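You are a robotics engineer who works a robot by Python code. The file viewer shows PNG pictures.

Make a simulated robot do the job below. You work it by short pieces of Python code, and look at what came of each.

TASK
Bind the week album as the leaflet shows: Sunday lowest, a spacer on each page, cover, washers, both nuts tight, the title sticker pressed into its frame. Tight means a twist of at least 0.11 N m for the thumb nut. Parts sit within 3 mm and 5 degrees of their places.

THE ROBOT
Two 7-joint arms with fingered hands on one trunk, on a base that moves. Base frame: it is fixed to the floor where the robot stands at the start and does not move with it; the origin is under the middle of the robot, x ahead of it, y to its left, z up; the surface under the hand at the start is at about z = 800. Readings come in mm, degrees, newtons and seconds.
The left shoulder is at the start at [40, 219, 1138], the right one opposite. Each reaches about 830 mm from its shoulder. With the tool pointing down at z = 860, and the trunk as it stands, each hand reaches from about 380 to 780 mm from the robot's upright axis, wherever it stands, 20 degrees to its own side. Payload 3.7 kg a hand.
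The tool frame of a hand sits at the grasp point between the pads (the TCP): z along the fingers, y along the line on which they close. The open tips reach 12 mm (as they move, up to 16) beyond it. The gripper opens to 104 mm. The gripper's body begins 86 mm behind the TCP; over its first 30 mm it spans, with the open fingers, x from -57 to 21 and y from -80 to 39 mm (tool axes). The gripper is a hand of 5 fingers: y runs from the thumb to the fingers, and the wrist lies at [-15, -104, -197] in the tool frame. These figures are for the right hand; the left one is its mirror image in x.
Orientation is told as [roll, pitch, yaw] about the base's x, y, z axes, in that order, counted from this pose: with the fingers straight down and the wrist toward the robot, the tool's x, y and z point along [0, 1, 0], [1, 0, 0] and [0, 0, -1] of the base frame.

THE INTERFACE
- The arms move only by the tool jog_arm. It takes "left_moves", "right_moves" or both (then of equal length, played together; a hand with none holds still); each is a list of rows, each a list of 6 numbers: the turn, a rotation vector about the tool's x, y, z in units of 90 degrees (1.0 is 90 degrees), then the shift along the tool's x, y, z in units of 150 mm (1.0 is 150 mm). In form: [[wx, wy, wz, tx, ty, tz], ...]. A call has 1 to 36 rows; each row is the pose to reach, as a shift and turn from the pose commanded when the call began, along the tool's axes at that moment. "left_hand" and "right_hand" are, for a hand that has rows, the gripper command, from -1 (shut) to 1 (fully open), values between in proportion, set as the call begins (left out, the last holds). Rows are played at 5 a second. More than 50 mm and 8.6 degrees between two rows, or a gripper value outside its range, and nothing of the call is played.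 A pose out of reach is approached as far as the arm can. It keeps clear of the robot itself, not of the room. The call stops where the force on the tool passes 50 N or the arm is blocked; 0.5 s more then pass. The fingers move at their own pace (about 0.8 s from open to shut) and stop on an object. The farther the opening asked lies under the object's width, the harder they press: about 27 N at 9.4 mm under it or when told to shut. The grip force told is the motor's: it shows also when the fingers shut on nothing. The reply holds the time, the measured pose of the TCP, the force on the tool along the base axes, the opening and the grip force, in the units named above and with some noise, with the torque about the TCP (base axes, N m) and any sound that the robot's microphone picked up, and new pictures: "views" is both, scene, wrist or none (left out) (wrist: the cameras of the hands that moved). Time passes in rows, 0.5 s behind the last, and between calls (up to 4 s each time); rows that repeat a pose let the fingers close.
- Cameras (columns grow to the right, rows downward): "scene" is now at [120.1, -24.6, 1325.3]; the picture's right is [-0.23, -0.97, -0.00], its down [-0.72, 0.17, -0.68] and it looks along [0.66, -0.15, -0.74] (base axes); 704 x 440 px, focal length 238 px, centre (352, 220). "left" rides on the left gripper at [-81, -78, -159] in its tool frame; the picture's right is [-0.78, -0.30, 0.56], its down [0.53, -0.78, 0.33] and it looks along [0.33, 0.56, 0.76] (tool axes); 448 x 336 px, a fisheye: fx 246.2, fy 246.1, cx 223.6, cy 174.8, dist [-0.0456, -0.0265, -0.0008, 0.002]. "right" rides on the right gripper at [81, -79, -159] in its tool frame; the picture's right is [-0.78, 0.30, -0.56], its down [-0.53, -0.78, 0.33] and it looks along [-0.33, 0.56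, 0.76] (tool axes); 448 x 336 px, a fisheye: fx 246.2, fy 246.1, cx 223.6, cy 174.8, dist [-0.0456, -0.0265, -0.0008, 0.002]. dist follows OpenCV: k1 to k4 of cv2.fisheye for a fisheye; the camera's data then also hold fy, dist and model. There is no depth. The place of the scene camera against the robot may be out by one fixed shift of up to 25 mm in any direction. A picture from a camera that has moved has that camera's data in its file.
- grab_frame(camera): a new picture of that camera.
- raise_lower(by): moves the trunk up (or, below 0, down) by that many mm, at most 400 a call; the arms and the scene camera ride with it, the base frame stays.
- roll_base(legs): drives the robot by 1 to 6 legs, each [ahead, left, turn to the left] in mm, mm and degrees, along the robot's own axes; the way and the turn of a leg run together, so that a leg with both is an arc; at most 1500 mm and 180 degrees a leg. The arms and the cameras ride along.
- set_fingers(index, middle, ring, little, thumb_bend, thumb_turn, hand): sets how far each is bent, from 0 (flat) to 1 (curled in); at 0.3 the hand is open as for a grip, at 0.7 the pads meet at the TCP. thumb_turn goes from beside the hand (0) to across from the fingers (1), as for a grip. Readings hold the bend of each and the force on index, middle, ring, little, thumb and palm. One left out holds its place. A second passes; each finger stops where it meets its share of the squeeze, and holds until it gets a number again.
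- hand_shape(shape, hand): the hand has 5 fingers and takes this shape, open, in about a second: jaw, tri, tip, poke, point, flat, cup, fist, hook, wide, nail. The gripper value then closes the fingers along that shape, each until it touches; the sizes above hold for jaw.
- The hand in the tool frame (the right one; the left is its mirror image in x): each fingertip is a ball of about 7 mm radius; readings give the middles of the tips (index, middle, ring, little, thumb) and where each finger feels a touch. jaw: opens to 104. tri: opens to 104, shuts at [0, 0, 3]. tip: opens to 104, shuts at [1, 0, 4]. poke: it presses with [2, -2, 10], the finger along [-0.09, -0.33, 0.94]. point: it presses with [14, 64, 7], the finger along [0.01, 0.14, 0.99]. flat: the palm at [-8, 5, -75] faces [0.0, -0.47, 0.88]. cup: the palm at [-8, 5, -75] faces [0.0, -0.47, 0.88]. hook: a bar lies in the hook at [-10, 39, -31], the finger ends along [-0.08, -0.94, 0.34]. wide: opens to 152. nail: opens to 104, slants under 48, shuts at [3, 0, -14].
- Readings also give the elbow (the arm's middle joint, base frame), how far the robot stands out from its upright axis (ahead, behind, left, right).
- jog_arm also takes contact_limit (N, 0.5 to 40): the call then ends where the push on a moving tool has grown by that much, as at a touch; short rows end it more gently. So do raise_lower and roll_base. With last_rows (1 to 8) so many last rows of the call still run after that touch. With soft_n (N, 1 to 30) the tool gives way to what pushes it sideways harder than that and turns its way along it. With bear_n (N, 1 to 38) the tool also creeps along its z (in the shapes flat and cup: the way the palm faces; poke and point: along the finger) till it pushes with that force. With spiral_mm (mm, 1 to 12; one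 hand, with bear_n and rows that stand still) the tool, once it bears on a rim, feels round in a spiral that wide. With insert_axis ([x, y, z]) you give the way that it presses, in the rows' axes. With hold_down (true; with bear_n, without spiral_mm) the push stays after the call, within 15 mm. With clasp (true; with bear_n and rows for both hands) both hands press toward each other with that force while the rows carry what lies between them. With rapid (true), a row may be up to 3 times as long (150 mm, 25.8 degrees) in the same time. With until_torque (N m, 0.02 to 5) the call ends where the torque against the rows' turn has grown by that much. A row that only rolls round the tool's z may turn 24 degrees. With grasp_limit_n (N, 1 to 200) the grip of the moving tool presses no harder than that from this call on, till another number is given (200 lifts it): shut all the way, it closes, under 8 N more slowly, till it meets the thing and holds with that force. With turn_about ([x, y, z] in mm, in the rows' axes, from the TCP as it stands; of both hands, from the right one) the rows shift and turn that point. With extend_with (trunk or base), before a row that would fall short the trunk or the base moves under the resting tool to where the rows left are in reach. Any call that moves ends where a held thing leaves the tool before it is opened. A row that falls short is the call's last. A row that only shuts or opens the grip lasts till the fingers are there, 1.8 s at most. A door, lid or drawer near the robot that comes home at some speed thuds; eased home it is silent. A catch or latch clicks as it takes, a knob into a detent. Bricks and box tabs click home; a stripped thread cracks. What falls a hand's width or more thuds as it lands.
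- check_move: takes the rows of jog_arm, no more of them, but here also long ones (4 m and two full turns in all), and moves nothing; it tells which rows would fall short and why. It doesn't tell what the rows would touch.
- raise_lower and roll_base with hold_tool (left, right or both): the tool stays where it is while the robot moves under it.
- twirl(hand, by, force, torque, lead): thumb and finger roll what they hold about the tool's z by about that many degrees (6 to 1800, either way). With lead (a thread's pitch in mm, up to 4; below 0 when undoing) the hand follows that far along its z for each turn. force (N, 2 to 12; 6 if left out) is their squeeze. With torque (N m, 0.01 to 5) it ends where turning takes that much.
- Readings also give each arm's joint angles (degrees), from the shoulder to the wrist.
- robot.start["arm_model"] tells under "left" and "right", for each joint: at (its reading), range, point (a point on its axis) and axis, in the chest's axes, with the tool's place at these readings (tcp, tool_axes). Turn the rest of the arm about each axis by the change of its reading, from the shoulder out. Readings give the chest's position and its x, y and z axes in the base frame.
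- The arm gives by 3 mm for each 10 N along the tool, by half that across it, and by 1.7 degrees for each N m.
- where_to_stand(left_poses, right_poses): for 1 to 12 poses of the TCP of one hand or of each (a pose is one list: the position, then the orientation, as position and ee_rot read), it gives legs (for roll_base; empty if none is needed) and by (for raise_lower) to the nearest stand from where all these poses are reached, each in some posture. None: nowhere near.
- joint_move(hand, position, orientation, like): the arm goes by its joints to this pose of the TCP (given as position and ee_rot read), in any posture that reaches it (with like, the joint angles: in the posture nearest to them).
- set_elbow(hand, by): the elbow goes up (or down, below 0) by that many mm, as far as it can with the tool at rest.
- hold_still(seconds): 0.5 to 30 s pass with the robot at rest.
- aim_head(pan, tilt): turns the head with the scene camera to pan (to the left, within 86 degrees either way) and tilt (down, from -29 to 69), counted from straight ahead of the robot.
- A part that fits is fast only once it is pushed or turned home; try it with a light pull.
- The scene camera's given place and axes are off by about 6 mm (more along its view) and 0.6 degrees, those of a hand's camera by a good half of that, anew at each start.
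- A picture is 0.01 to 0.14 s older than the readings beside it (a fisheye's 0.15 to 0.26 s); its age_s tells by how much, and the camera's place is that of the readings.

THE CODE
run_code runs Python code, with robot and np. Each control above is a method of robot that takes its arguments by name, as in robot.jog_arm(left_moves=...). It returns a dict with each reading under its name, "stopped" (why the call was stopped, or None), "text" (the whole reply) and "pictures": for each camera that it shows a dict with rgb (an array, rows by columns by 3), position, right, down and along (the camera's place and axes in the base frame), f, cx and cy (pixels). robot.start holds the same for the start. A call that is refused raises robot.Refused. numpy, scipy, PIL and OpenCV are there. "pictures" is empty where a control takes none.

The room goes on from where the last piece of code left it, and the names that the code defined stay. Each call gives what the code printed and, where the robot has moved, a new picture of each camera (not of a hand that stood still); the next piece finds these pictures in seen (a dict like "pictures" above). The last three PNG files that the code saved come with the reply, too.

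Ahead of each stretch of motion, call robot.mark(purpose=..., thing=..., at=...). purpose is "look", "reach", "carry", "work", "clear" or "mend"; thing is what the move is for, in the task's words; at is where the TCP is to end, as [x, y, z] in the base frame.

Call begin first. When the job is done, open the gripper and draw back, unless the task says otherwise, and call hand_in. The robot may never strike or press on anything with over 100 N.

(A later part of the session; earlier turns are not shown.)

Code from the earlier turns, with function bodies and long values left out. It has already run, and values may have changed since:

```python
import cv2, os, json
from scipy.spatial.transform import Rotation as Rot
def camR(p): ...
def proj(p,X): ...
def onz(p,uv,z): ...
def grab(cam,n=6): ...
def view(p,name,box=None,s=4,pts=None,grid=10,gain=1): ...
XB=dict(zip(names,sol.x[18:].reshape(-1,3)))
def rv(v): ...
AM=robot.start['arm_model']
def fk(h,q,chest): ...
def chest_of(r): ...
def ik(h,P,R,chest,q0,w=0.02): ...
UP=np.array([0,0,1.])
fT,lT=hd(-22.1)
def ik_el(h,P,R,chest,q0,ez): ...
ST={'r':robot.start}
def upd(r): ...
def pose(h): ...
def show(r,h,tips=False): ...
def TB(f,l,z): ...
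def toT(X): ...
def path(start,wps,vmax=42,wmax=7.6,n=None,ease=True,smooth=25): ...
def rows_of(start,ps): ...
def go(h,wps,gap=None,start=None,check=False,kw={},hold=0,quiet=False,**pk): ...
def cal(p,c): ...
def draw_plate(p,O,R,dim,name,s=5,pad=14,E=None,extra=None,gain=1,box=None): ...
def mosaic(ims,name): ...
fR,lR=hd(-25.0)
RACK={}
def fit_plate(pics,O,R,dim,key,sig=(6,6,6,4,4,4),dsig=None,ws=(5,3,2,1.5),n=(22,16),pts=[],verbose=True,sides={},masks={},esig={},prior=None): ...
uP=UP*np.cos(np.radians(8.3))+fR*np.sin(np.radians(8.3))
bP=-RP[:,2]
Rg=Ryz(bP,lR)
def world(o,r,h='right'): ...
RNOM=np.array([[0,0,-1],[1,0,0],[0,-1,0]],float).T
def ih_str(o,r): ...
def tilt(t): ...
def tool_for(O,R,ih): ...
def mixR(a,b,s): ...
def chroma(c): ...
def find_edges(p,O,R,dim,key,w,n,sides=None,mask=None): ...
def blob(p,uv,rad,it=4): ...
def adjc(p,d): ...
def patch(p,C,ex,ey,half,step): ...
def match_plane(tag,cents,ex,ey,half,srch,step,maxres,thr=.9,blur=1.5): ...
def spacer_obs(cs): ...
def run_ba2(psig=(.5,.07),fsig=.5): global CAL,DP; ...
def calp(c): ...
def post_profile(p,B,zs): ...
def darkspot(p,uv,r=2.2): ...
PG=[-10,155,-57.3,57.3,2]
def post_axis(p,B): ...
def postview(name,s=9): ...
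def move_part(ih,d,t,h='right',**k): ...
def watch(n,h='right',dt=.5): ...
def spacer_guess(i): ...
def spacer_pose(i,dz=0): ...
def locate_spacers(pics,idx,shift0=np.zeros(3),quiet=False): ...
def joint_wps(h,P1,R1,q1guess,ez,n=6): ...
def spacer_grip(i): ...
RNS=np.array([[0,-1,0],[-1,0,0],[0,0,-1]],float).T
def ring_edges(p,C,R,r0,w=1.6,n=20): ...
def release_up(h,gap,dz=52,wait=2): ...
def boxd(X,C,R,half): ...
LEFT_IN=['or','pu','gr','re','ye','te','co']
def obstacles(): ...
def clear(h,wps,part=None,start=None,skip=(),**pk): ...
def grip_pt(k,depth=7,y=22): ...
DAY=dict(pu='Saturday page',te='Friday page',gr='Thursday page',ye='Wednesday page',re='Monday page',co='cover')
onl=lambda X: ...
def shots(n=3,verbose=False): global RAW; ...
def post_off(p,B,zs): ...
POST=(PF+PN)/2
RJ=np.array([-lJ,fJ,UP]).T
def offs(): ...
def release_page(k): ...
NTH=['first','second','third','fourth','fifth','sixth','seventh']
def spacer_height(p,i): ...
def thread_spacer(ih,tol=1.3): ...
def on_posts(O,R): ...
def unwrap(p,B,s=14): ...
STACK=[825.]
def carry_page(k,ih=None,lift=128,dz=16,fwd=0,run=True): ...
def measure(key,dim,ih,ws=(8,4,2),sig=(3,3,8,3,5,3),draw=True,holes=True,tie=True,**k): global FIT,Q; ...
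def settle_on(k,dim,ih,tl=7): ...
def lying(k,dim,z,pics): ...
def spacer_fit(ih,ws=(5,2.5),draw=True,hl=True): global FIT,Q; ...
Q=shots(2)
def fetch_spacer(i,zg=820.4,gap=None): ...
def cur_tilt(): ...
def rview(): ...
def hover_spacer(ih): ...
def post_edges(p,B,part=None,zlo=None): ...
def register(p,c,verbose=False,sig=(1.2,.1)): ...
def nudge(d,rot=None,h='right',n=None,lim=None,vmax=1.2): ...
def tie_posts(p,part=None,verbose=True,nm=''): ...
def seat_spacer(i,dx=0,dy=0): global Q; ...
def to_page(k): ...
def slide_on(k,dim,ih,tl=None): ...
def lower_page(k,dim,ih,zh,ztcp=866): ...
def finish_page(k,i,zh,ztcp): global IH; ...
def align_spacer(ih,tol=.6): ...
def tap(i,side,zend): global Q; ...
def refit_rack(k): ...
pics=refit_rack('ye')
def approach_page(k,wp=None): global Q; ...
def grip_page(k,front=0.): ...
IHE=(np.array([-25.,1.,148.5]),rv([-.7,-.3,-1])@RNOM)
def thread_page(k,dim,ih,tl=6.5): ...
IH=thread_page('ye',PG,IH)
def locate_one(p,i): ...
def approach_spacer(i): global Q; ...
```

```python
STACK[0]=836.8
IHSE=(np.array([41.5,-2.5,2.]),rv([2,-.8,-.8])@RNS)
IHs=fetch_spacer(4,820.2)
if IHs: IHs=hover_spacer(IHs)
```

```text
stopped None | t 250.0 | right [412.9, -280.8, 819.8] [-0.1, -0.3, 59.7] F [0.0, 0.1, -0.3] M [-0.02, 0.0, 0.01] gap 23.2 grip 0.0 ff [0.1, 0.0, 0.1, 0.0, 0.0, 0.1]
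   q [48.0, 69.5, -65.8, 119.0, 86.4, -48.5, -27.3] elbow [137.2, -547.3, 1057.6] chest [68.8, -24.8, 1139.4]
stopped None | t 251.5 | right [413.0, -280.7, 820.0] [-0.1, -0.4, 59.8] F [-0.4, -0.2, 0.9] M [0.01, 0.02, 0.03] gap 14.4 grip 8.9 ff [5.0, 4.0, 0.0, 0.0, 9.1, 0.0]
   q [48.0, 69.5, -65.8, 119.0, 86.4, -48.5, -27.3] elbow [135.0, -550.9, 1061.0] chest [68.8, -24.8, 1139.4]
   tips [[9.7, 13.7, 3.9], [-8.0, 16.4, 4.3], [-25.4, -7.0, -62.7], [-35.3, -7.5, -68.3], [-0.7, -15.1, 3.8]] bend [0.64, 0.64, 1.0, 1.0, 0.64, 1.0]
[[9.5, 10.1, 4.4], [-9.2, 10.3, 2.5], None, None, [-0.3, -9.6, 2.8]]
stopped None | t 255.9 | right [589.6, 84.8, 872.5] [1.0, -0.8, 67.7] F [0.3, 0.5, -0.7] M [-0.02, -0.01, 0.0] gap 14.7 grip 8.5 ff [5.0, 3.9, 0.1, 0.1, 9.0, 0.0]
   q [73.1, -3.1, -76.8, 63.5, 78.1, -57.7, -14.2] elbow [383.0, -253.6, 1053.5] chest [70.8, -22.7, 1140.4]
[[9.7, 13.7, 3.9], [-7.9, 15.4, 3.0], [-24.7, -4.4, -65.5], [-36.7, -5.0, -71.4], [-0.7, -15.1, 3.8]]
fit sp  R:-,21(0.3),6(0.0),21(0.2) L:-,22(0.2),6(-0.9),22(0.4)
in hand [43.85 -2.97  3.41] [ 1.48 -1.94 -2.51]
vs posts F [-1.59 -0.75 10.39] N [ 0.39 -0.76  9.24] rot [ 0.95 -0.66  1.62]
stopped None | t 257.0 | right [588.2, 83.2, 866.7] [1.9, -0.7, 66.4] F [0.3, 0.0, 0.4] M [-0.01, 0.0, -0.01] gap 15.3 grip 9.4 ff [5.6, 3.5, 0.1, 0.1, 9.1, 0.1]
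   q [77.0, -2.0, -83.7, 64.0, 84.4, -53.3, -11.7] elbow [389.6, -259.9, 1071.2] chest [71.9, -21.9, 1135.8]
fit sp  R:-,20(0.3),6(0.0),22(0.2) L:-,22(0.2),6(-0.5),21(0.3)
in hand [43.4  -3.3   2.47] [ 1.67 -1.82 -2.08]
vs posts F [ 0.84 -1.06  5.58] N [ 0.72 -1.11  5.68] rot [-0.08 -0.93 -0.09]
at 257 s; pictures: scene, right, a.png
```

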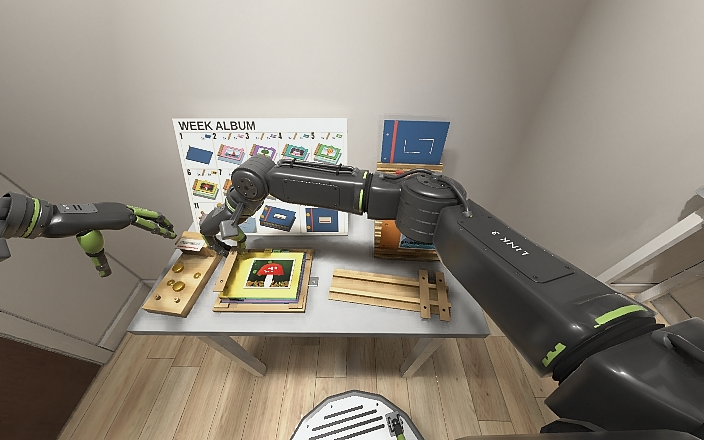

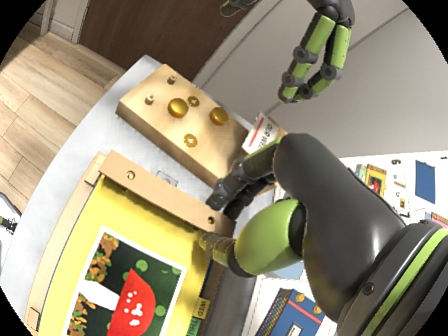

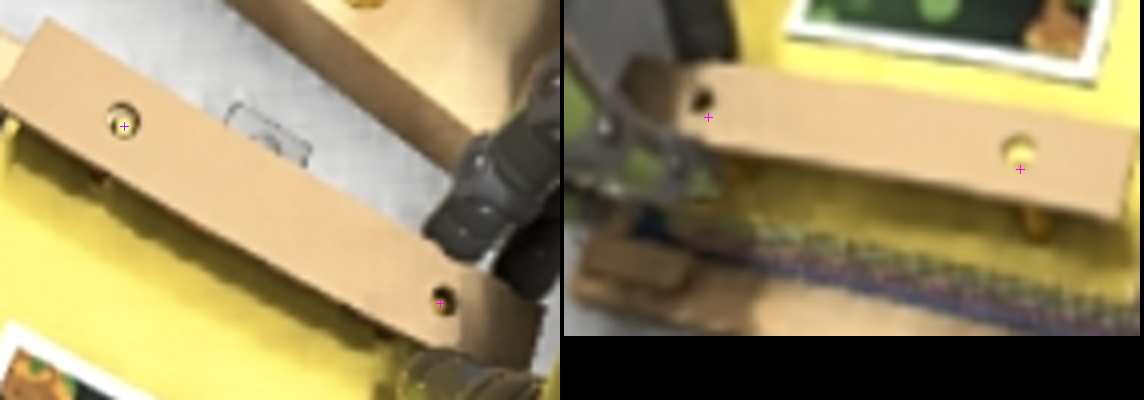

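```python
def sink(ih,zto):
    F,N=offs(); e=-(F+N)/2; z=-e[2]
    nudge([[e[0],e[1],min(-.2,4.8-z)],[e[0],e[1],zto-z]],vmax=1.3)
    ih=spacer_fit(ih,ws=(4,2),draw=False,hl=False); mosaic([rview(),postview(None,6)],'a.png'); return ih
IHs=sink(IHs,2.)
```

```text
stopped None | t 258.2 | right [589.2, 83.9, 863.2] [1.9, -0.7, 66.4] F [-0.7, 0.0, -0.3] M [0.03, 0.02, 0.0] gap 15.3 grip 9.2 ff [5.5, 3.4, 0.0, 0.1, 9.1, 0.0]
   q [76.6, -2.4, -83.6, 62.9, 84.4, -53.1, -12.6] elbow [389.1, -258.3, 1065.5] chest [71.9, -22.0, 1135.9]
fit sp  R:-,21(0.2),5(0.1),22(0.2) L:-,21(0.2),6(-0.3),23(0.3)
in hand [42.82 -3.2   2.67] [ 1.96 -1.88 -2.36]
vs posts F [-0.44  0.19  1.89] N [-0.2   0.14  1.93] rot [-0.03 -1.22  0.19]
at 258 s; pictures: scene, right, a.png
```

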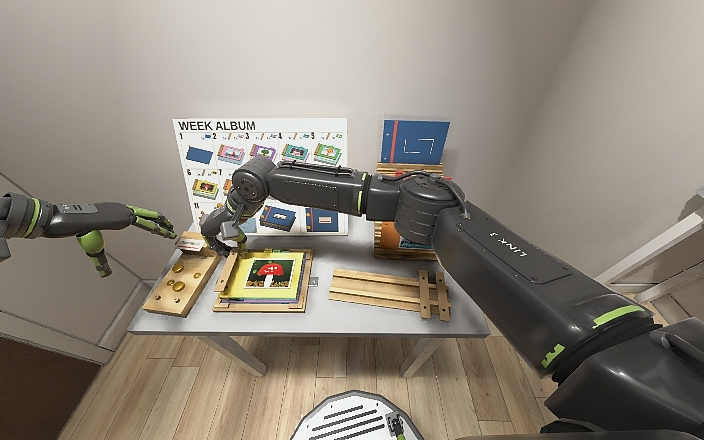

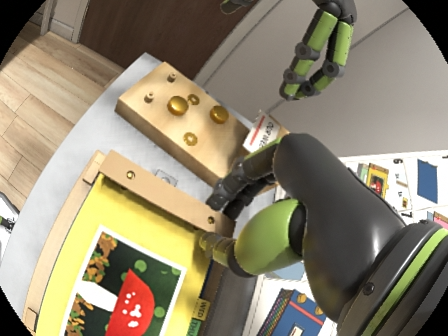

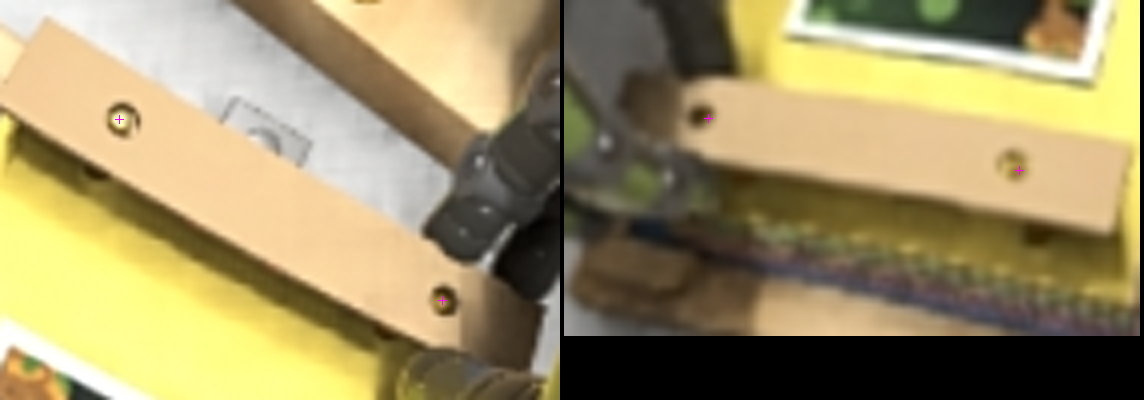

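```python
z=seat_spacer(4,.25,-.2); os.replace('a.png','b.png')
if abs(z-STACK[0]-2.6)<1.5:
    STACK[0]=z; G=grip_pt('or'); P,R=pose('right')
    wp=[(TB(490,200,935),mixR(R,Rg,.2)),(TB(460,-150,950),mixR(R,Rg,.7)),(TB(510,-285,915),mixR(R,Rg,.95)),(G-lR*58+UP*3,Rg),(G-lR*24,Rg)]
    clear('right',wp,smooth=14); go('right',wp,check=True,smooth=14)
```

```text
stopped None | t 260.1 | right [587.8, 82.6, 849.3] [2.0, -0.7, 66.5] F [0.5, 0.2, 0.3] M [0.02, -0.01, -0.04] gap 14.9 grip 8.8 ff [6.1, 2.9, 0.0, 0.0, 8.8, 0.0]
   q [75.1, -2.5, -84.0, 62.5, 83.6, -52.1, -13.1] elbow [383.9, -256.5, 1059.7] chest [71.9, -21.9, 1135.9]
[[7.8, 10.4, 3.9], [-9.0, 9.6, 4.2], None, None, [0.3, -9.8, 2.8]]
stopped None | t 262.4 | right [588.8, 84.1, 884.2] [2.0, -0.7, 66.4] F [0.2, -0.2, -0.4] M [0.01, 0.02, 0.01] gap 24.2 grip 0.2 ff [0.1, 0.0, 0.1, 0.1, 0.0, 0.0]
   q [79.4, -1.8, -85.0, 64.2, 86.9, -53.1, -11.3] elbow [388.3, -261.7, 1086.3] chest [70.9, -22.5, 1140.1]
lying sp z 839.1 xy [0.41 0.13] rot [0.35 3.49 0.37]
20 rows; clearance (mm,row,point): {'posts': (21.1, 0, 0), 'or': (11.9, 19, 0), 'stepgr': (24.6, 19, 4)}
20 every row is in reach
right fingertips at the last pose, as now bent (base frame): [[451.0, -429.0, 891.0], [448.0, -427.0, 873.0], [397.0, -468.0, 861.0], [392.0, -474.0, 849.0], [412.0, -412.0, 888.0]]
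at 262 s; pictures: scene, right, b.png
```

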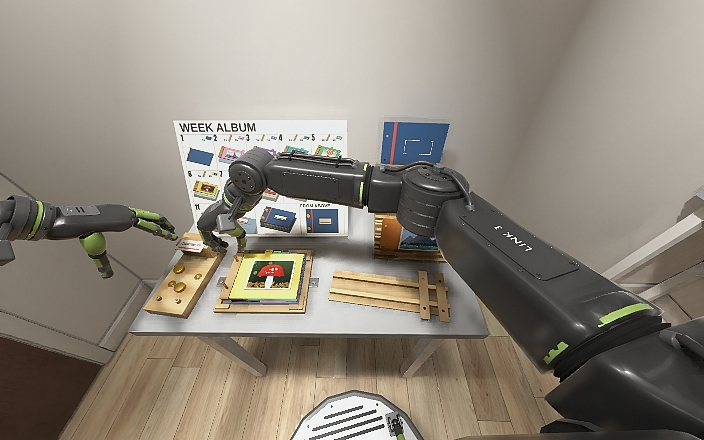

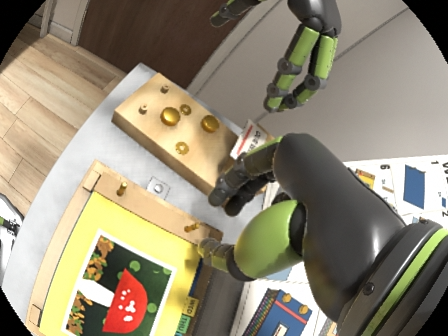

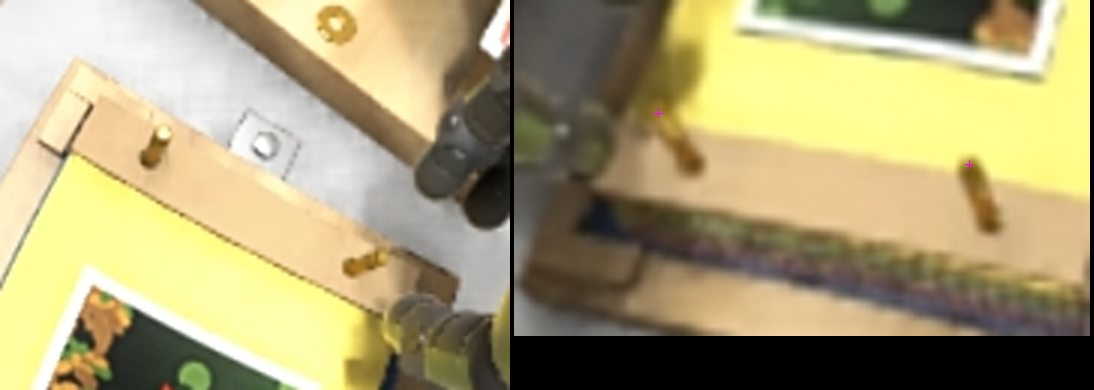

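```python
dm=approach_page('or',wp)
def sim(q0,ps,ch,W=np.ones(7),h='right'):
    q=np.array(q0,float); rg=np.array(AM[h]['range']); out=[]
    for P,R in ps:
        for it in range(6):
            p,r,pts=fk(h,q,ch); e=np.r_[P-p,np.degrees(Rot.from_matrix(R@r.T).as_rotvec())*4]; J=np.zeros((6,7))
            for j in range(7):
                d=q.copy(); d[j]+=.01; p2,r2,_=fk(h,d,ch); J[:,j]=np.r_[p2-p,np.degrees(Rot.from_matrix(r2@r.T).as_rotvec())*4]/.01
            Jw=J/W; dq=(Jw.T@np.linalg.solve(Jw@Jw.T+1e-3*np.eye(6),e*(.4 if it<3 else 1)))/W; q=np.clip(q+dq,rg[:,0],rg[:,1])
        out.append((q.copy(),fk(h,q,ch)[2][3]))
    return out
ch=chest_of(ST['r'])
def carry_wp(P,R,lift,Pp,Rpl,zmin=1030):
    A=P+uP*lift; a=toT(A)
    return [(A,R),(TB(a[0]*.55+500*.45,-125,max(a[2]+8,zmin)),mixR(R,Rpl,.55)),(TB(500,75,960),mixR(R,Rpl,.95)),(Pp+UP*14,Rpl),(Pp,Rpl)]
Pp,Rpl=tool_for(POST+UP*18,tilt(6),IHE)
for nm,q0,lift,obs in [('pu',[-14.3,48.1,10.3,95.2,135.2,-39.4,7.7],128,864),('gr',[-6.5,49.5,6.3,91.2,133.0,-39.7,11.1],128,867),('ye',[22.4,49.2,-8.9,71.2,128.5,-45.5,15.9],110,968),('te',[33.0,47.0,-11.6,60.1,125.9,-51.6,15.4],128,972)]:
    P,R,_=fk('right',q0,ch); o=sim(q0,path((P,R),carry_wp(P,R,lift,Pp,Rpl),vmax=36),ch); print(nm,obs,o[-1][0].round(),o[-1][1].round(),[int(x[1][2]) for x in o[::3]])
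```

```text
stopped None | t 268.8 | right [431.2, -423.0, 885.4] [90.1, 8.1, -25.1] F [-0.1, 0.7, 0.7] M [-0.01, 0.02, 0.01] gap 9.5 grip 0.0 ff [0.1, 0.0, 0.0, 0.1, 0.1, 0.1]
   q [-23.3, 45.4, 17.1, 96.4, 138.2, -43.3, 2.2] elbow [-25.7, -467.6, 934.0] chest [68.2, -24.1, 1139.2]
fit or  R:19(0.1),1(0.3),-,14(0.0) S:3(-0.6),14(0.0),-,5(0.1)
page moved (x right,y up,z front) [-0.58 -0.2   0.94] to go (tool) [ 1.39 -1.39 25.51]
pu 864 [-66. 147.  43. 112. 124.  -0. 149.] [ 305. -441. 1238.] [942, 1003, 1098, 1132, 1193, 1238, 1238]
gr 867 [-66. 147.  43. 112. 150.  -0. 123.] [ 305. -441. 1238.] [944, 1005, 1114, 1161, 1239, 1263, 1238]
ye 968 [ 48.  36. -62. 110.  72. -55. 164.] [ 254. -444.  969.] [962, 1013, 1069, 1086, 1063, 1027, 982]
te 972 [ 49.  36. -63. 110.  72. -54. 164.] [ 256. -445.  973.] [974, 1018, 1057, 1084, 1077, 1053, 1015, 976]
at 269 s; pictures: scene, right, a.png
```

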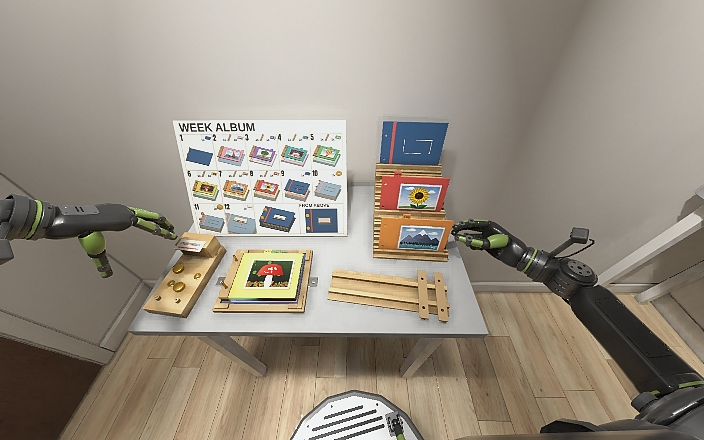

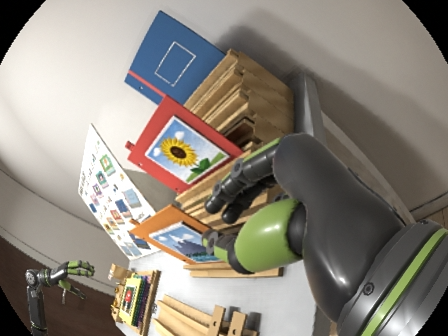

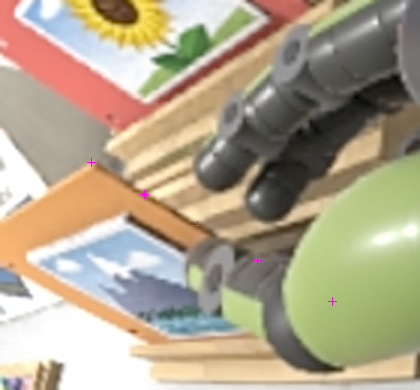

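```python
G=grip_pt('or',8); q0=ik('right',G,Rg,ch,np.array(ST['r']['right_joint angles']),w=.02)[0]
cands={}
for nm,mid in dict(a=[(545,-140,945,.2),(510,0,945,.6)],b=[(545,-140,945,.4),(510,0,945,.85)],c=[(550,-130,950,.05),(515,20,950,.5)],d=[(545,-140,945,.6),(510,0,945,.95)]).items():
    wp=[(G+uP*45,Rg)]+[(TB(*m[:3]),mixR(Rg,Rpl,m[3])) for m in mid]+[(TB(497,115,925),mixR(Rg,Rpl,.97)),(Pp+UP*10,Rpl),(Pp,Rpl)]
    ps=path((G,Rg),wp,vmax=32,smooth=14); o=sim(q0,ps,ch); cands[nm]=wp
    print(nm,o[-1][0].round(),o[-1][1].round(),[int(x[1][2]) for x in o[::2]],np.abs([x[0] for x in o]).max(0).round())
    clear('right',wp[1:],start=wp[0],part=(IHE,PG),skip=('or',),vmax=32,smooth=14)
```

```text
a [ 107.   26. -137.  110.  164.   -1.  109.] [ 336. -412. 1210.] [937, 989, 1083, 1152, 1211, 1242, 1242, 1217] [120.  86. 147. 131. 164.  38. 110.]
14 rows; clearance (mm,row,point): {'steppu': (24.6, 0, 30), 'posts': (15.5, 13, 39)}
b [-66. 147.  43. 112. 146.  -0. 127.] [ 305. -441. 1238.] [937, 987, 1067, 1129, 1189, 1226, 1239, 1239, 1238] [ 66. 147.  43. 126. 146.  38. 127.]
17 rows; clearance (mm,row,point): {'steppu': (21.3, 0, 30), 'posts': (15.5, 16, 39)}
c [ 107.   26. -137.  110.  164.   -1.  109.] [ 336. -412. 1210.] [937, 964, 1010, 1091, 1143, 1219, 1245, 1242, 1217] [118.  81. 147. 131. 164.  38. 110.]
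16 rows; clearance (mm,row,point): {'steppu': (21.3, 0, 30), 'posts': (15.5, 15, 39)}
d [-66. 147.  43. 112. 142.  -0. 131.] [ 305. -441. 1238.] [937, 986, 1058, 1114, 1135, 1177, 1209, 1226, 1236, 1238] [ 66. 147.  43. 122. 143.  38. 131.]
18 rows; clearance (mm,row,point): {'steppu': (20.6, 0, 30), 'posts': (15.5, 17, 39)}
at 269 s; pictures: none, as the robot has not moved
```

```python
for ez in (905,880,850,830):
    q1,e=ik_el('right',G,Rg,ch,q0,ez)
    for nm in 'bd':
        o=sim(q1,path((G,Rg),cands[nm],vmax=32,smooth=14),ch); print(ez,q1.round(),nm,o[-1][0].round(),[int(x[1][2]) for x in o[::2]],int(o[-1][1][2]))
for nm,mid in dict(e=[(640,-150,1040,.3),(560,0,1010,.8)],f=[(580,-190,980,.7),(540,-30,960,1.)],g=[(560,-205,940,1.),(520,-30,940,1.)]).items():
    wp=[(G+uP*45,Rg)]+[(TB(*m[:3]),mixR(Rg,Rpl,m[3])) for m in mid]+[(TB(497,115,925),Rpl),(Pp+UP*10,Rpl),(Pp,Rpl)]
    o=sim(q0,path((G,Rg),wp,vmax=32,smooth=14),ch); print(nm,o[-1][0].round(),[int(x[1][2]) for x in o[::2]],int(o[-1][1][2]))
```

```text
905 [-19.  39.  18.  99. 125. -45.  11.] b [-66. 147.  42. 112. 164.  -0. 109.] [911, 954, 1029, 1120, 1201, 1237, 1245, 1241, 1238] 1238
905 [-19.  39.  18.  99. 125. -45.  11.] d [-66. 147.  42. 112. 159.  -0. 114.] [911, 952, 1019, 1086, 1138, 1201, 1230, 1238, 1239, 1238] 1238
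880 [-16.  32.  23.  99. 115. -52.  17.] b [ 35.  27. -44. 110.  65. -69. 158.] [884, 914, 961, 1007, 1008, 974, 946, 927, 913] 911
880 [-16.  32.  23.  99. 115. -52.  17.] d [ 37.  29. -47. 110.  66. -67. 159.] [884, 913, 958, 1003, 1043, 1022, 986, 958, 938, 923] 920
850 [-10.  21.  32.  99. 103. -64.  21.] b [ 26.  16. -30. 110.  58. -82. 150.] [852, 865, 881, 896, 900, 897, 888, 880, 873] 871
850 [-10.  21.  32.  99. 103. -64.  21.] d [ 28.  19. -33. 110.  60. -79. 152.] [852, 865, 884, 903, 921, 923, 916, 902, 891, 882] 880
830 [ -1.  10.  42.  99.  90. -79.  23.] b [ 19.  -1. -14. 110.  45. -98. 138.] [831, 835, 838, 842, 844, 847, 847, 848, 848] 846
830 [ -1.  10.  42.  99.  90. -79.  23.] d [ 20.   2. -17. 110.  48. -95. 141.] [831, 835, 841, 849, 858, 857, 857, 854, 852, 850] 848
e [ 47.  35. -61. 110.  72. -56. 164.] [937, 991, 1077, 1087, 1075, 1056, 1037, 1013, 988, 968] 964
f [-66. 147.  43. 112. 150.  -0. 123.] [937, 988, 1060, 1106, 1127, 1153, 1184, 1208, 1220, 1229, 1238, 1238] 1238
g [-66. 147.  43. 112. 150.  -0. 123.] [937, 986, 1051, 1098, 1118, 1137, 1159, 1170, 1188, 1207, 1221, 1234, 1238] 1238
at 269 s; pictures: none, as the robot has not moved
```

```python
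def wp_or(P,R): return [(P+uP*50,R),(TB(635,-165,1045),mixR(R,Rpl,.3)),(TB(560,0,1010),mixR(R,Rpl,.8)),(TB(497,115,930),Rpl),(Pp+UP*10,Rpl),(Pp,Rpl)]
wp=wp_or(G,Rg); o=sim(q0,path((G,Rg),wp,vmax=34,smooth=14),ch); print(o[-1][0].round(),[int(x[1][2]) for x in o[::2]],np.abs([x[0][5] for x in o]).min())
clear('right',wp[1:],start=wp[0],part=(IHE,PG),skip=('or',),vmax=34,smooth=14)
```

```text
[ 46.  35. -59. 110.  71. -57. 163.] [938, 998, 1096, 1093, 1070, 1045, 1023, 997, 970, 958] 22.706556939983418
18 rows; clearance (mm,row,point): {'re': (18.8, 2, 6), 'posts': (15.5, 17, 39)}
at 269 s; pictures: none, as the robot has not moved
```

```python
def run_carry(k,wp):
    P,R=pose('right'); robot.mark(purpose='carry',thing=DAY[k],at=[float(x) for x in wp[-1][0]])
    ps=[(P+uP*4,R),(P+uP*15,R)]; ps+=path(ps[-1],wp,vmax=34,smooth=14)
    if k in LEFT_IN: LEFT_IN.remove(k)
    r=upd(robot.jog_arm(right_moves=rows_of((P,R),ps))); show(r,'right'); print(r['right_fingertips'])
if grip_page('or'):
    run_carry('or',wp_or(*pose('right')))
    IH=measure('or',PG,IHE,ws=(12,6,3,2))
```

```text
stopped None | t 270.7 | right [441.4, -398.6, 886.5] [90.1, 8.1, -25.1] F [-0.5, 0.3, 0.0] M [-0.04, 0.01, 0.03] gap 9.5 grip 0.0 ff [0.1, 0.1, 0.1, 0.0, 0.1, 0.0]
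   q [-22.8, 45.6, 13.7, 100.1, 137.2, -38.3, 2.9] elbow [-20.3, -466.9, 931.6] chest [68.2, -24.0, 1138.9]
None
left to go [ 0.5  -0.12  0.09]
stopped None | t 271.8 | right [440.5, -398.8, 887.6] [90.1, 8.1, -25.2] F [0.3, -0.2, -0.5] M [-0.05, -0.01, -0.02] gap 1.4 grip 11.6 ff [5.5, 4.7, 0.0, 0.0, 10.3, 0.0]
   q [-22.7, 45.6, 13.8, 100.0, 137.2, -38.4, 3.0] elbow [-22.9, -465.3, 932.0] chest [68.2, -24.0, 1138.9]
   tips [[9.0, 5.4, 2.9], [-9.3, 6.1, 2.9], [-24.9, -7.2, -58.2], [-35.5, -7.2, -64.9], [0.0, -5.6, 2.2]] bend [0.7, 0.71, 0.97, 0.99, 0.71, 1.0]
[[8.7, 0.0, 2.9], [-9.1, 1.0, 3.5], None, None, [-0.1, -0.3, 2.3]]
stopped None | t 277.3 | right [516.7, -47.6, 891.7] [-11.5, 84.4, -122.9] F [-0.5, 0.5, 0.3] M [-0.02, -0.01, -0.02] gap 0.0 grip 11.8 ff [5.2, 5.1, 0.0, 0.0, 10.2, 0.0]
   q [44.7, 33.9, -57.4, 110.6, 70.3, -58.8, 163.0] elbow [249.5, -438.4, 953.5] chest [69.9, -23.3, 1139.0]
[[8.9, 5.4, 3.7], [-9.3, 6.1, 2.9], [-25.2, -5.0, -64.9], [-36.7, -5.0, -70.8], [0.0, -5.6, 2.2]]
fit or  R:6(-0.0),4(0.9),9(0.1),12(-0.2) L:19(0.1),9(0.2),2(-0.3),15(0.1) S:20(-0.0),10(-0.4),16(0.1),13(0.4)
in hand: origin [-25.4   2.8 148.1] rot [-0.97 -1.13 -2.88] edge mid [-22.4   0.1  -6.8] hole res [array([0.09, 0.06]), array([ 0.09, -0.04])]
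vs posts F [-1.02 -1.92 16.27] N [ 0.66 -1.92 14.27] rot [ 1.71 -6.45  1.28]
at 277 s; pictures: scene, right, a.png
```

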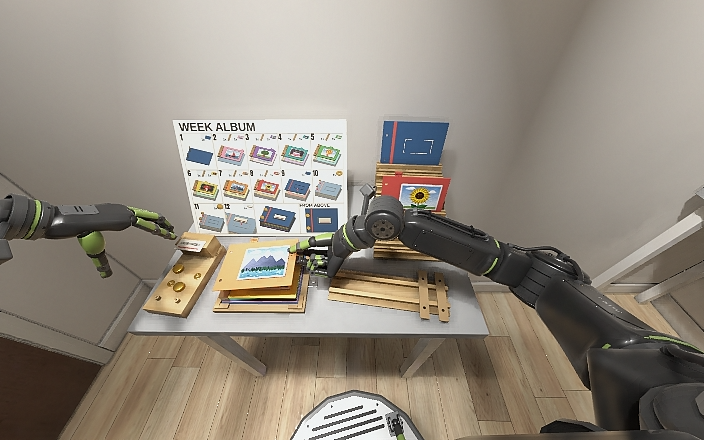

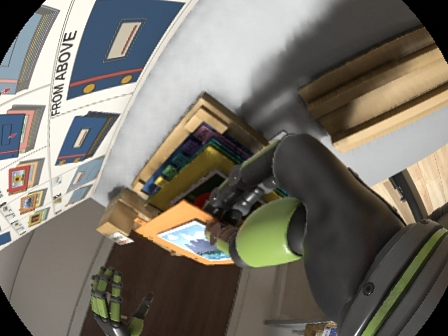

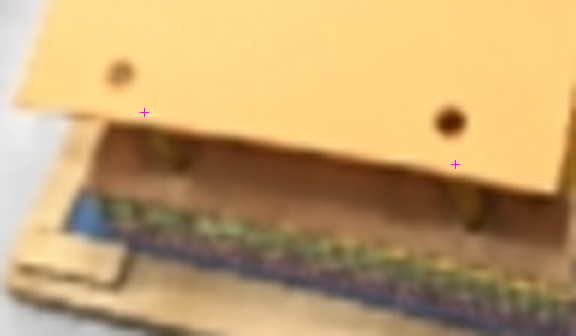

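```python
IH=thread_page('or',PG,IH)
```

```text
stopped None | t 278.7 | right [515.2, -47.7, 882.5] [-26.6, 83.8, -139.7] F [0.7, -0.6, -0.9] M [0.0, 0.03, 0.02] gap 0.0 grip 12.4 ff [5.3, 5.1, 0.0, 0.0, 10.2, 0.0]
   q [43.2, 33.9, -57.5, 110.7, 69.0, -58.1, 165.1] elbow [246.2, -436.2, 949.2] chest [69.9, -23.3, 1139.0]
fit or  R:9(0.1),-,9(-0.0),4(-0.2) L:20(-0.2),10(0.1),3(0.0),13(0.1) S:21(0.5),14(-0.2),20(-0.3),16(0.6)
in hand: origin [-25.4   1.1 146.3] rot [-0.82 -0.88 -2.63] edge mid [-23.1  -1.2  -8.6] hole res [array([ 0.04, -0.07]), array([ 0.14, -0.13])]
vs posts F [1.78 0.85 8.37] N [0.94 0.82 8.67] rot [-0.29 -6.33 -0.67]
stopped None | t 280.8 | right [515.1, -46.9, 870.1] [-26.5, 83.8, -139.1] F [0.0, 0.2, -0.4] M [0.01, 0.01, -0.01] gap 0.1 grip 12.1 ff [6.3, 4.8, 0.0, 0.0, 10.9, 0.1]
   q [42.3, 33.6, -57.9, 109.3, 69.2, -57.1, 163.1] elbow [244.1, -434.2, 941.8] chest [69.9, -23.1, 1139.0]
fit or  R:14(0.0),2(1.7),9(-0.0),2(-0.1) L:20(-0.0),9(0.2),3(0.1),8(0.1) S:20(0.3),13(-0.2),14(0.0),16(0.2)
in hand: origin [-24.4   0.3 147.1] rot [-0.68 -0.61 -3.81] edge mid [-22.8  -1.6  -7.9] hole res []
vs posts F [ 0.25  0.27 -2.63] N [-0.16  0.24 -3.81] rot [ 0.95 -6.22 -0.39]
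at 281 s; pictures: scene, right, a.png
```

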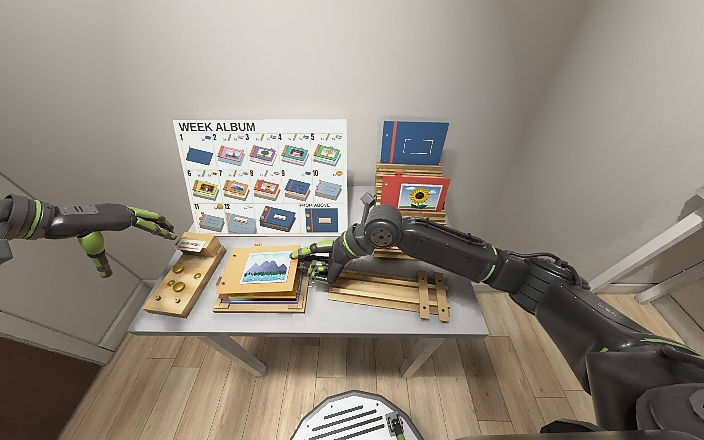

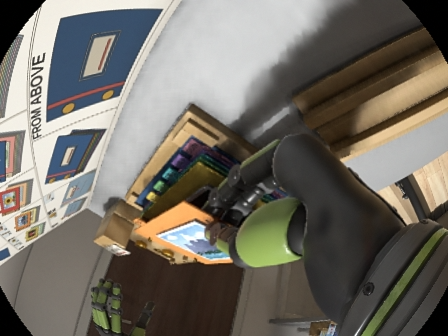

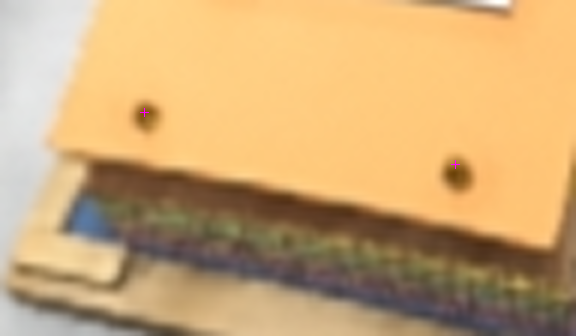

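```python
finish_page('or',5,-16,871)
```

```text
stopped None | t 282.3 | right [517.4, -45.5, 872.8] [-16.8, 78.6, -129.1] F [-0.2, -0.1, -0.4] M [-0.03, -0.03, 0.02] gap 0.2 grip 11.8 ff [6.1, 4.9, 0.0, 0.1, 10.9, 0.0]
   q [46.3, 31.7, -59.1, 108.6, 68.8, -63.6, 166.7] elbow [261.8, -426.3, 952.2] chest [69.9, -23.2, 1139.0]
tilt 11.700000000000008
fit or  R:15(-0.0),4(0.2),10(0.0),- L:19(0.1),11(0.0),3(-0.5),- S:20(-0.1),11(-0.3),14(0.2),16(0.4)
in hand: origin [-25.2  -2.8 147.5] rot [ 0.87 -0.84 -3.82] edge mid [-22.9  -0.6  -7.5] hole res []
vs posts F [ -1.26   0.02 -10.7 ] N [ -0.88  -0.02 -11.09] rot [  0.35 -10.02   0.28]
stopped None | t 284.1 | right [507.2, -69.0, 877.6] [-17.0, 78.5, -129.3] F [-0.3, 0.0, -0.7] M [0.0, -0.06, -0.01] gap 13.8 grip 0.0 ff [0.0, 0.0, 0.0, 0.0, 0.1, 0.1]
   q [45.2, 36.1, -57.4, 111.6, 71.3, -63.8, 165.1] elbow [245.9, -447.2, 959.4] chest [69.7, -23.5, 1139.0]
25 rows; clearance (mm,row,point): {'sprack': (8.4, 24, 0)}
stopped None | t 290.1 | right [394.5, -317.1, 835.3] [0.2, -0.1, 60.4] F [0.2, 0.4, -0.1] M [-0.01, -0.04, -0.02] gap 25.4 grip 0.0 ff [0.1, 0.1, 0.0, 0.0, 0.1, 0.0]
   q [36.6, 75.0, -51.5, 119.3, 93.6, -52.1, -36.0] elbow [100.5, -555.0, 1068.1] chest [68.5, -24.2, 1138.8]
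[[8.7, 19.8, 3.7], [-9.3, 19.9, 4.1], [-24.7, -7.5, -56.0], [-36.1, -7.9, -61.7], [0.3, -19.4, 2.2]]
spacer 5 hole pitch 70.2 moved [-2.54  1.63  0.  ] [-2.03  2.2   0.  ]
spacer 6 hole pitch 70.2 moved [-1.64  2.94  0.3 ] [-1.91  2.3   0.3 ]
to go (tool) [ 4.31  2.07 14.92]
lying or z 849.7 xy [ 0.05 -0.61] rot [ 2.45  3.12 -0.09]
at 290 s; pictures: scene, right, a.png
```

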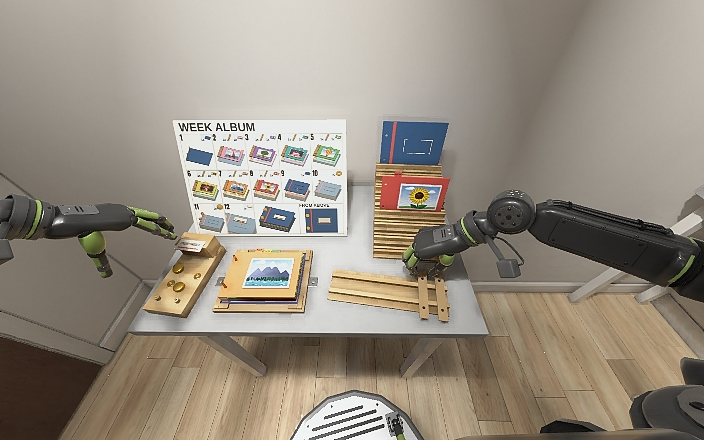

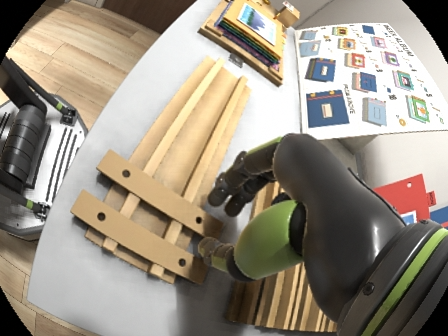

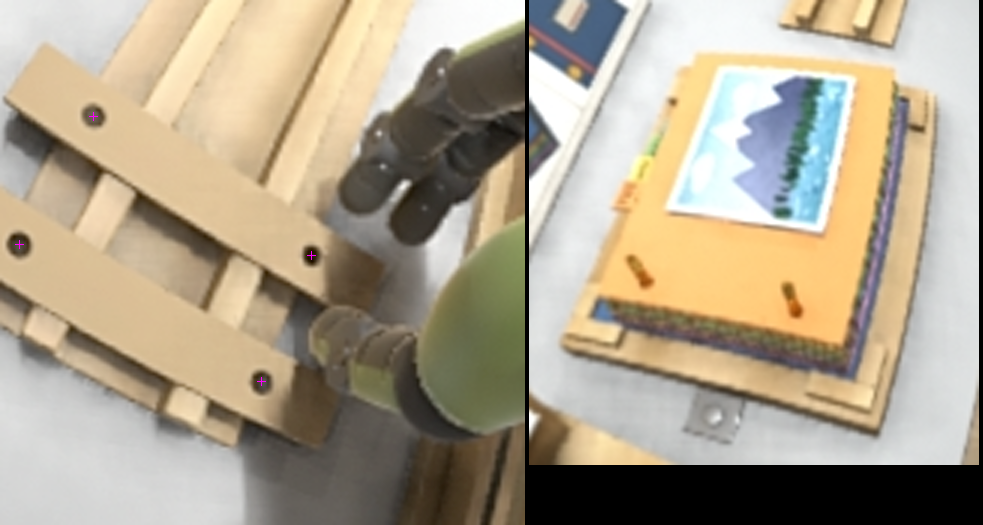

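```python
P,Rt=pose('right'); print(Rt.T@(RAW['R']['position']-P))
ims=[]
for z in (841.3,849.7):
    ims.append(draw_plate(Q['L'],np.r_[POST[:2],z],RJ,PG,None,s=5,box=[262,85,375,145]))
mosaic(ims,'a.png')
```

```text
[  83.29  -78.   -159.25]
at 290 s; pictures: a.png
```

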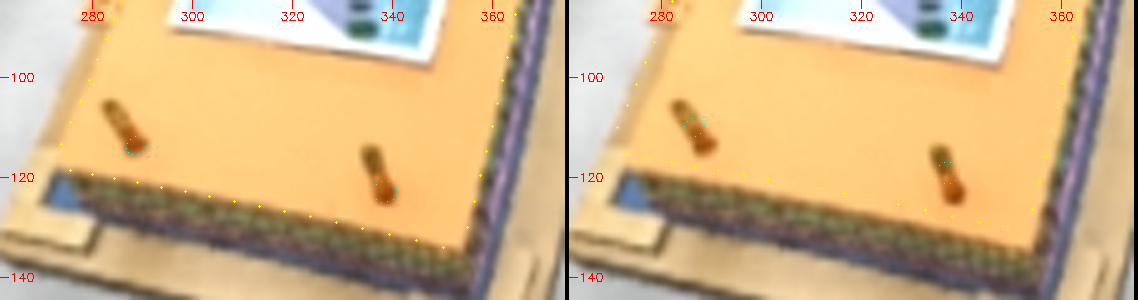

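```python
STACK[0]=841.3
MOUNT=np.array([81.2,-79.15,-159.6])
def tcp_vis(p,h='right'):
    """TCP implied by a calibrated, registered wrist picture"""
    Rt=pose(h)[1]; m=MOUNT*([1,1,1] if h=='right' else [-1,1,1])
    return p['position']-camR(p)@CAL[h[0].upper()][:3]-Rt@m
def rel_spacer(i):
    p=Q['R']; d=tcp_vis(p)-pose('right')[0]; print('vision TCP - reading',toT(d))
    locate_one(p,i)
    for s in 'FN': XB[f'sp{i}{s}']=XB[f'sp{i}{s}']-d*[1,1,0]
    G,_=spacer_grip(i); P,R=pose('right'); print('to go',R.T@(G-P)); return d
d=rel_spacer(5)
IHs=fetch_spacer(5,820.2-np.clip(d[2]*.5,-.7,.7))
if IHs: IHs=hover_spacer(IHs)
```

```text
vision TCP - reading [-0.98  0.48 -0.81]
spacer 5 hole pitch 70.0 moved [ 0.75 -1.1   0.  ] [ 0.94 -1.06  0.  ]
to go [ 2.29  0.72 14.91]
stopped None | t 291.6 | right [393.7, -314.3, 820.4] [-0.3, -0.3, 59.9] F [0.0, -0.4, 0.0] M [0.0, 0.01, -0.03] gap 25.4 grip 0.0 ff [0.0, 0.0, 0.0, 0.0, 0.0, 0.1]
   q [34.8, 74.6, -52.4, 119.2, 91.3, -49.7, -35.6] elbow [102.0, -554.9, 1066.1] chest [68.5, -24.2, 1138.8]
stopped None | t 292.7 | right [393.6, -314.4, 820.4] [-0.3, -0.3, 59.9] F [0.2, -0.2, -1.1] M [0.02, -0.01, 0.01] gap 17.3 grip 8.8 ff [4.1, 3.7, 0.1, 0.1, 7.6, 0.0]
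   q [34.8, 74.6, -52.4, 119.2, 91.3, -49.7, -35.7] elbow [102.0, -554.9, 1066.1] chest [68.4, -24.2, 1138.8]
   tips [[7.2, 14.8, 4.1], [-9.7, 14.6, 3.8], [-25.1, -7.0, -58.8], [-36.1, -7.7, -64.3], [0.0, -14.5, 2.7]] bend [0.64, 0.64, 0.97, 0.99, 0.64, 1.0]
[[7.9, 9.5, 3.8], [-8.2, 9.7, 3.4], None, None, [-0.8, -10.2, 3.2]]
stopped None | t 297.2 | right [588.4, 83.8, 867.8] [1.2, -0.9, 67.9] F [0.0, 0.4, -0.3] M [-0.03, -0.01, 0.01] gap 16.9 grip 9.0 ff [4.5, 3.9, 0.0, 0.1, 8.4, 0.1]
   q [69.1, -4.0, -70.5, 63.3, 72.8, -61.6, -16.0] elbow [373.6, -249.1, 1034.1] chest [70.5, -22.9, 1140.0]
[[8.8, 14.7, 3.7], [-8.8, 15.3, 3.3], [-25.3, -3.2, -66.6], [-36.7, -4.3, -70.7], [0.8, -16.5, 2.9]]
fit sp  R:-,21(0.2),6(-0.1),22(0.2) L:-,22(0.3),6(0.9),23(0.2)
in hand [43.08 -2.07  0.44] [ 2.12  0.43 -1.24]
vs posts F [-0.27 -0.66  7.23] N [ 0.42 -0.67  9.23] rot [-1.63 -1.2   0.58]
stopped None | t 298.5 | right [588.1, 83.8, 870.1] [-0.6, -0.7, 67.0] F [-0.5, -0.5, 0.7] M [-0.01, -0.01, 0.01] gap 17.1 grip 8.4 ff [3.9, 3.9, 0.0, 0.1, 7.9, 0.0]
   q [73.9, -2.3, -78.7, 65.6, 76.9, -56.4, -11.6] elbow [383.0, -258.4, 1058.2] chest [71.8, -21.3, 1138.2]
fit sp  R:-,21(0.2),6(-0.2),22(0.1) L:2(-0.4),21(0.2),6(0.7),20(0.2)
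in hand [43.72 -0.24  3.88] [ 1.83 -1.35  1.05]
vs posts F [-0.78 -1.54  6.95] N [-4.02 -1.47  4.57] rot [ 1.93 -1.15 -2.67]
at 298 s; pictures: scene, right, a.png
```

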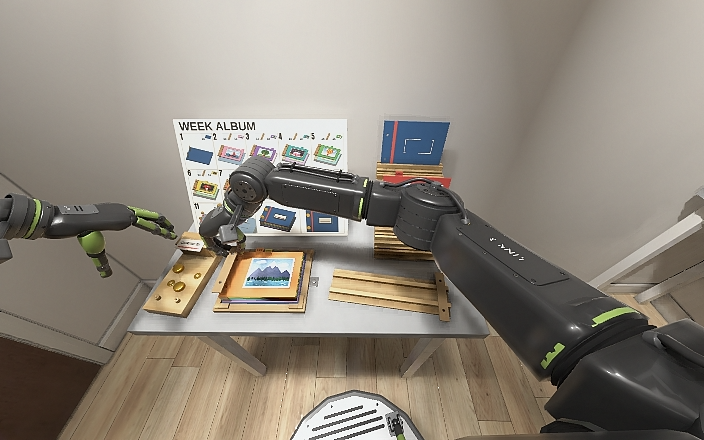

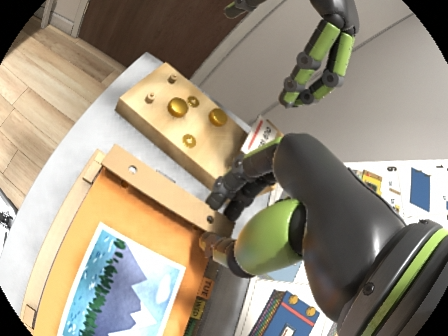

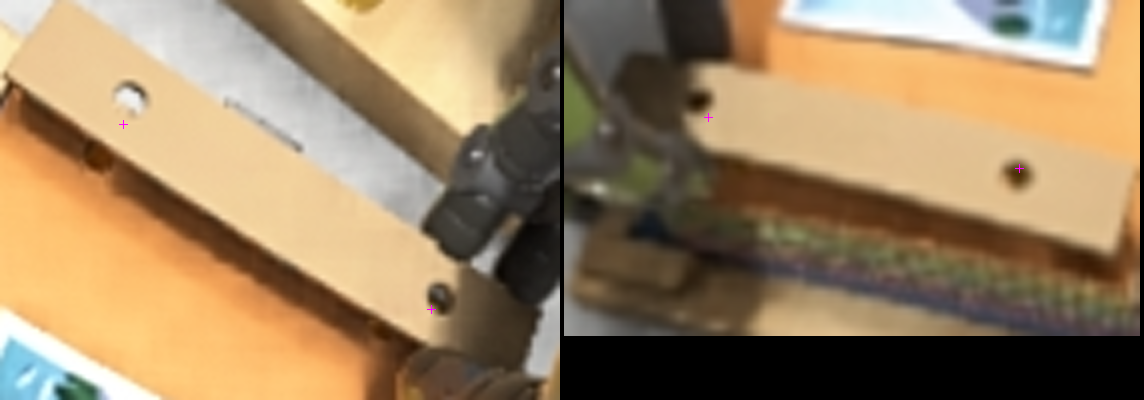

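```python
r=go('right',[tool_for(POST+UP*7,tilt(1),IHs),tool_for(POST+UP*6,tilt(1),IHs)],vmax=2,wmax=1.2,smooth=.5); print(r['right_fingertips'])
IHs=spacer_fit(IHs,ws=(4,2),draw=False); mosaic([rview(),postview(None,6)],'a.png')
```

```text
stopped None | t 299.9 | right [589.5, 82.1, 868.3] [1.1, -0.9, 69.7] F [0.0, -0.1, 0.3] M [0.03, 0.02, 0.01] gap 17.1 grip 8.8 ff [3.9, 4.0, 0.0, 0.0, 7.9, 0.1]
   q [77.6, -2.5, -84.2, 62.0, 88.0, -53.2, -17.6] elbow [387.0, -259.5, 1072.4] chest [71.0, -22.0, 1138.8]
[[8.8, 14.7, 3.7], [-8.8, 15.3, 3.3], [-25.3, -3.2, -66.6], [-36.7, -4.3, -70.7], [0.8, -16.5, 2.9]]
fit sp  R:-,22(0.2),6(-0.3),22(0.1) L:1(-0.6),22(0.3),6(0.7),23(0.3)
in hand [43.36  0.6   2.45] [ 1.52 -1.58  1.21]
vs posts F [-0.03  0.7   6.98] N [-0.14  0.65  6.4 ] rot [ 0.48 -0.63 -0.09]
at 300 s; pictures: scene, a.png
```

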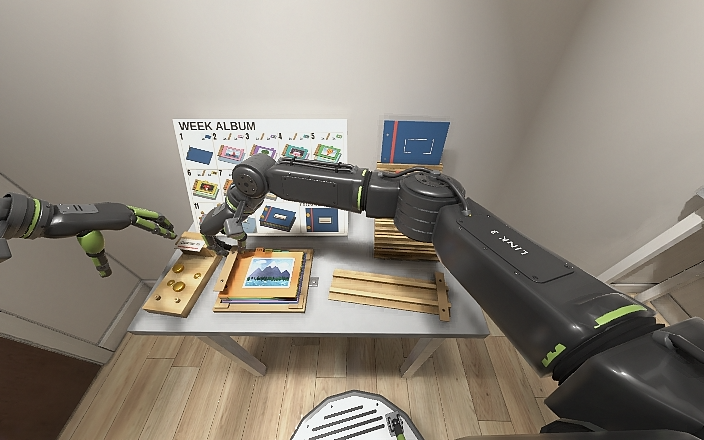

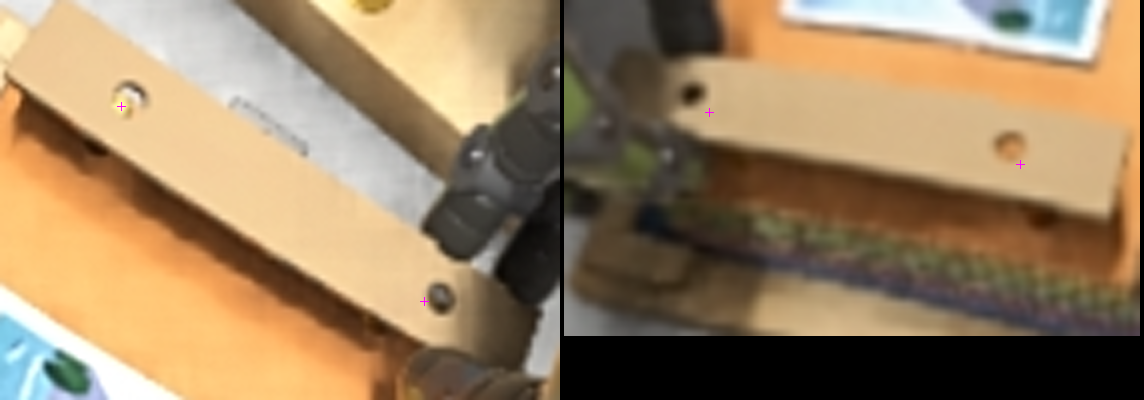

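```python
IHs=sink(IHs,1.5)
```

```text
stopped None | t 301.2 | right [588.9, 83.1, 863.6] [1.3, -0.8, 69.7] F [0.1, 0.0, 0.3] M [-0.02, 0.01, 0.02] gap 16.3 grip 9.0 ff [4.1, 3.6, 0.0, 0.0, 7.7, 0.1]
   q [77.0, -2.4, -84.3, 62.1, 87.6, -52.9, -17.7] elbow [383.9, -256.0, 1069.9] chest [71.0, -22.0, 1138.8]
 tie L [(0.39, 17)] shift [ 0.1  -0.16  0.  ]
fit sp  R:-,21(0.2),6(-0.1),22(0.2) L:1(-0.9),22(0.3),6(0.7),23(0.3)
in hand [42.57 -2.56  0.2 ] [ 2.51  1.07 -1.82]
vs posts F [0.59 0.6  2.87] N [4.18 0.71 5.79] rot [-2.34 -1.71  2.97]
at 301 s; pictures: scene, right, a.png
```

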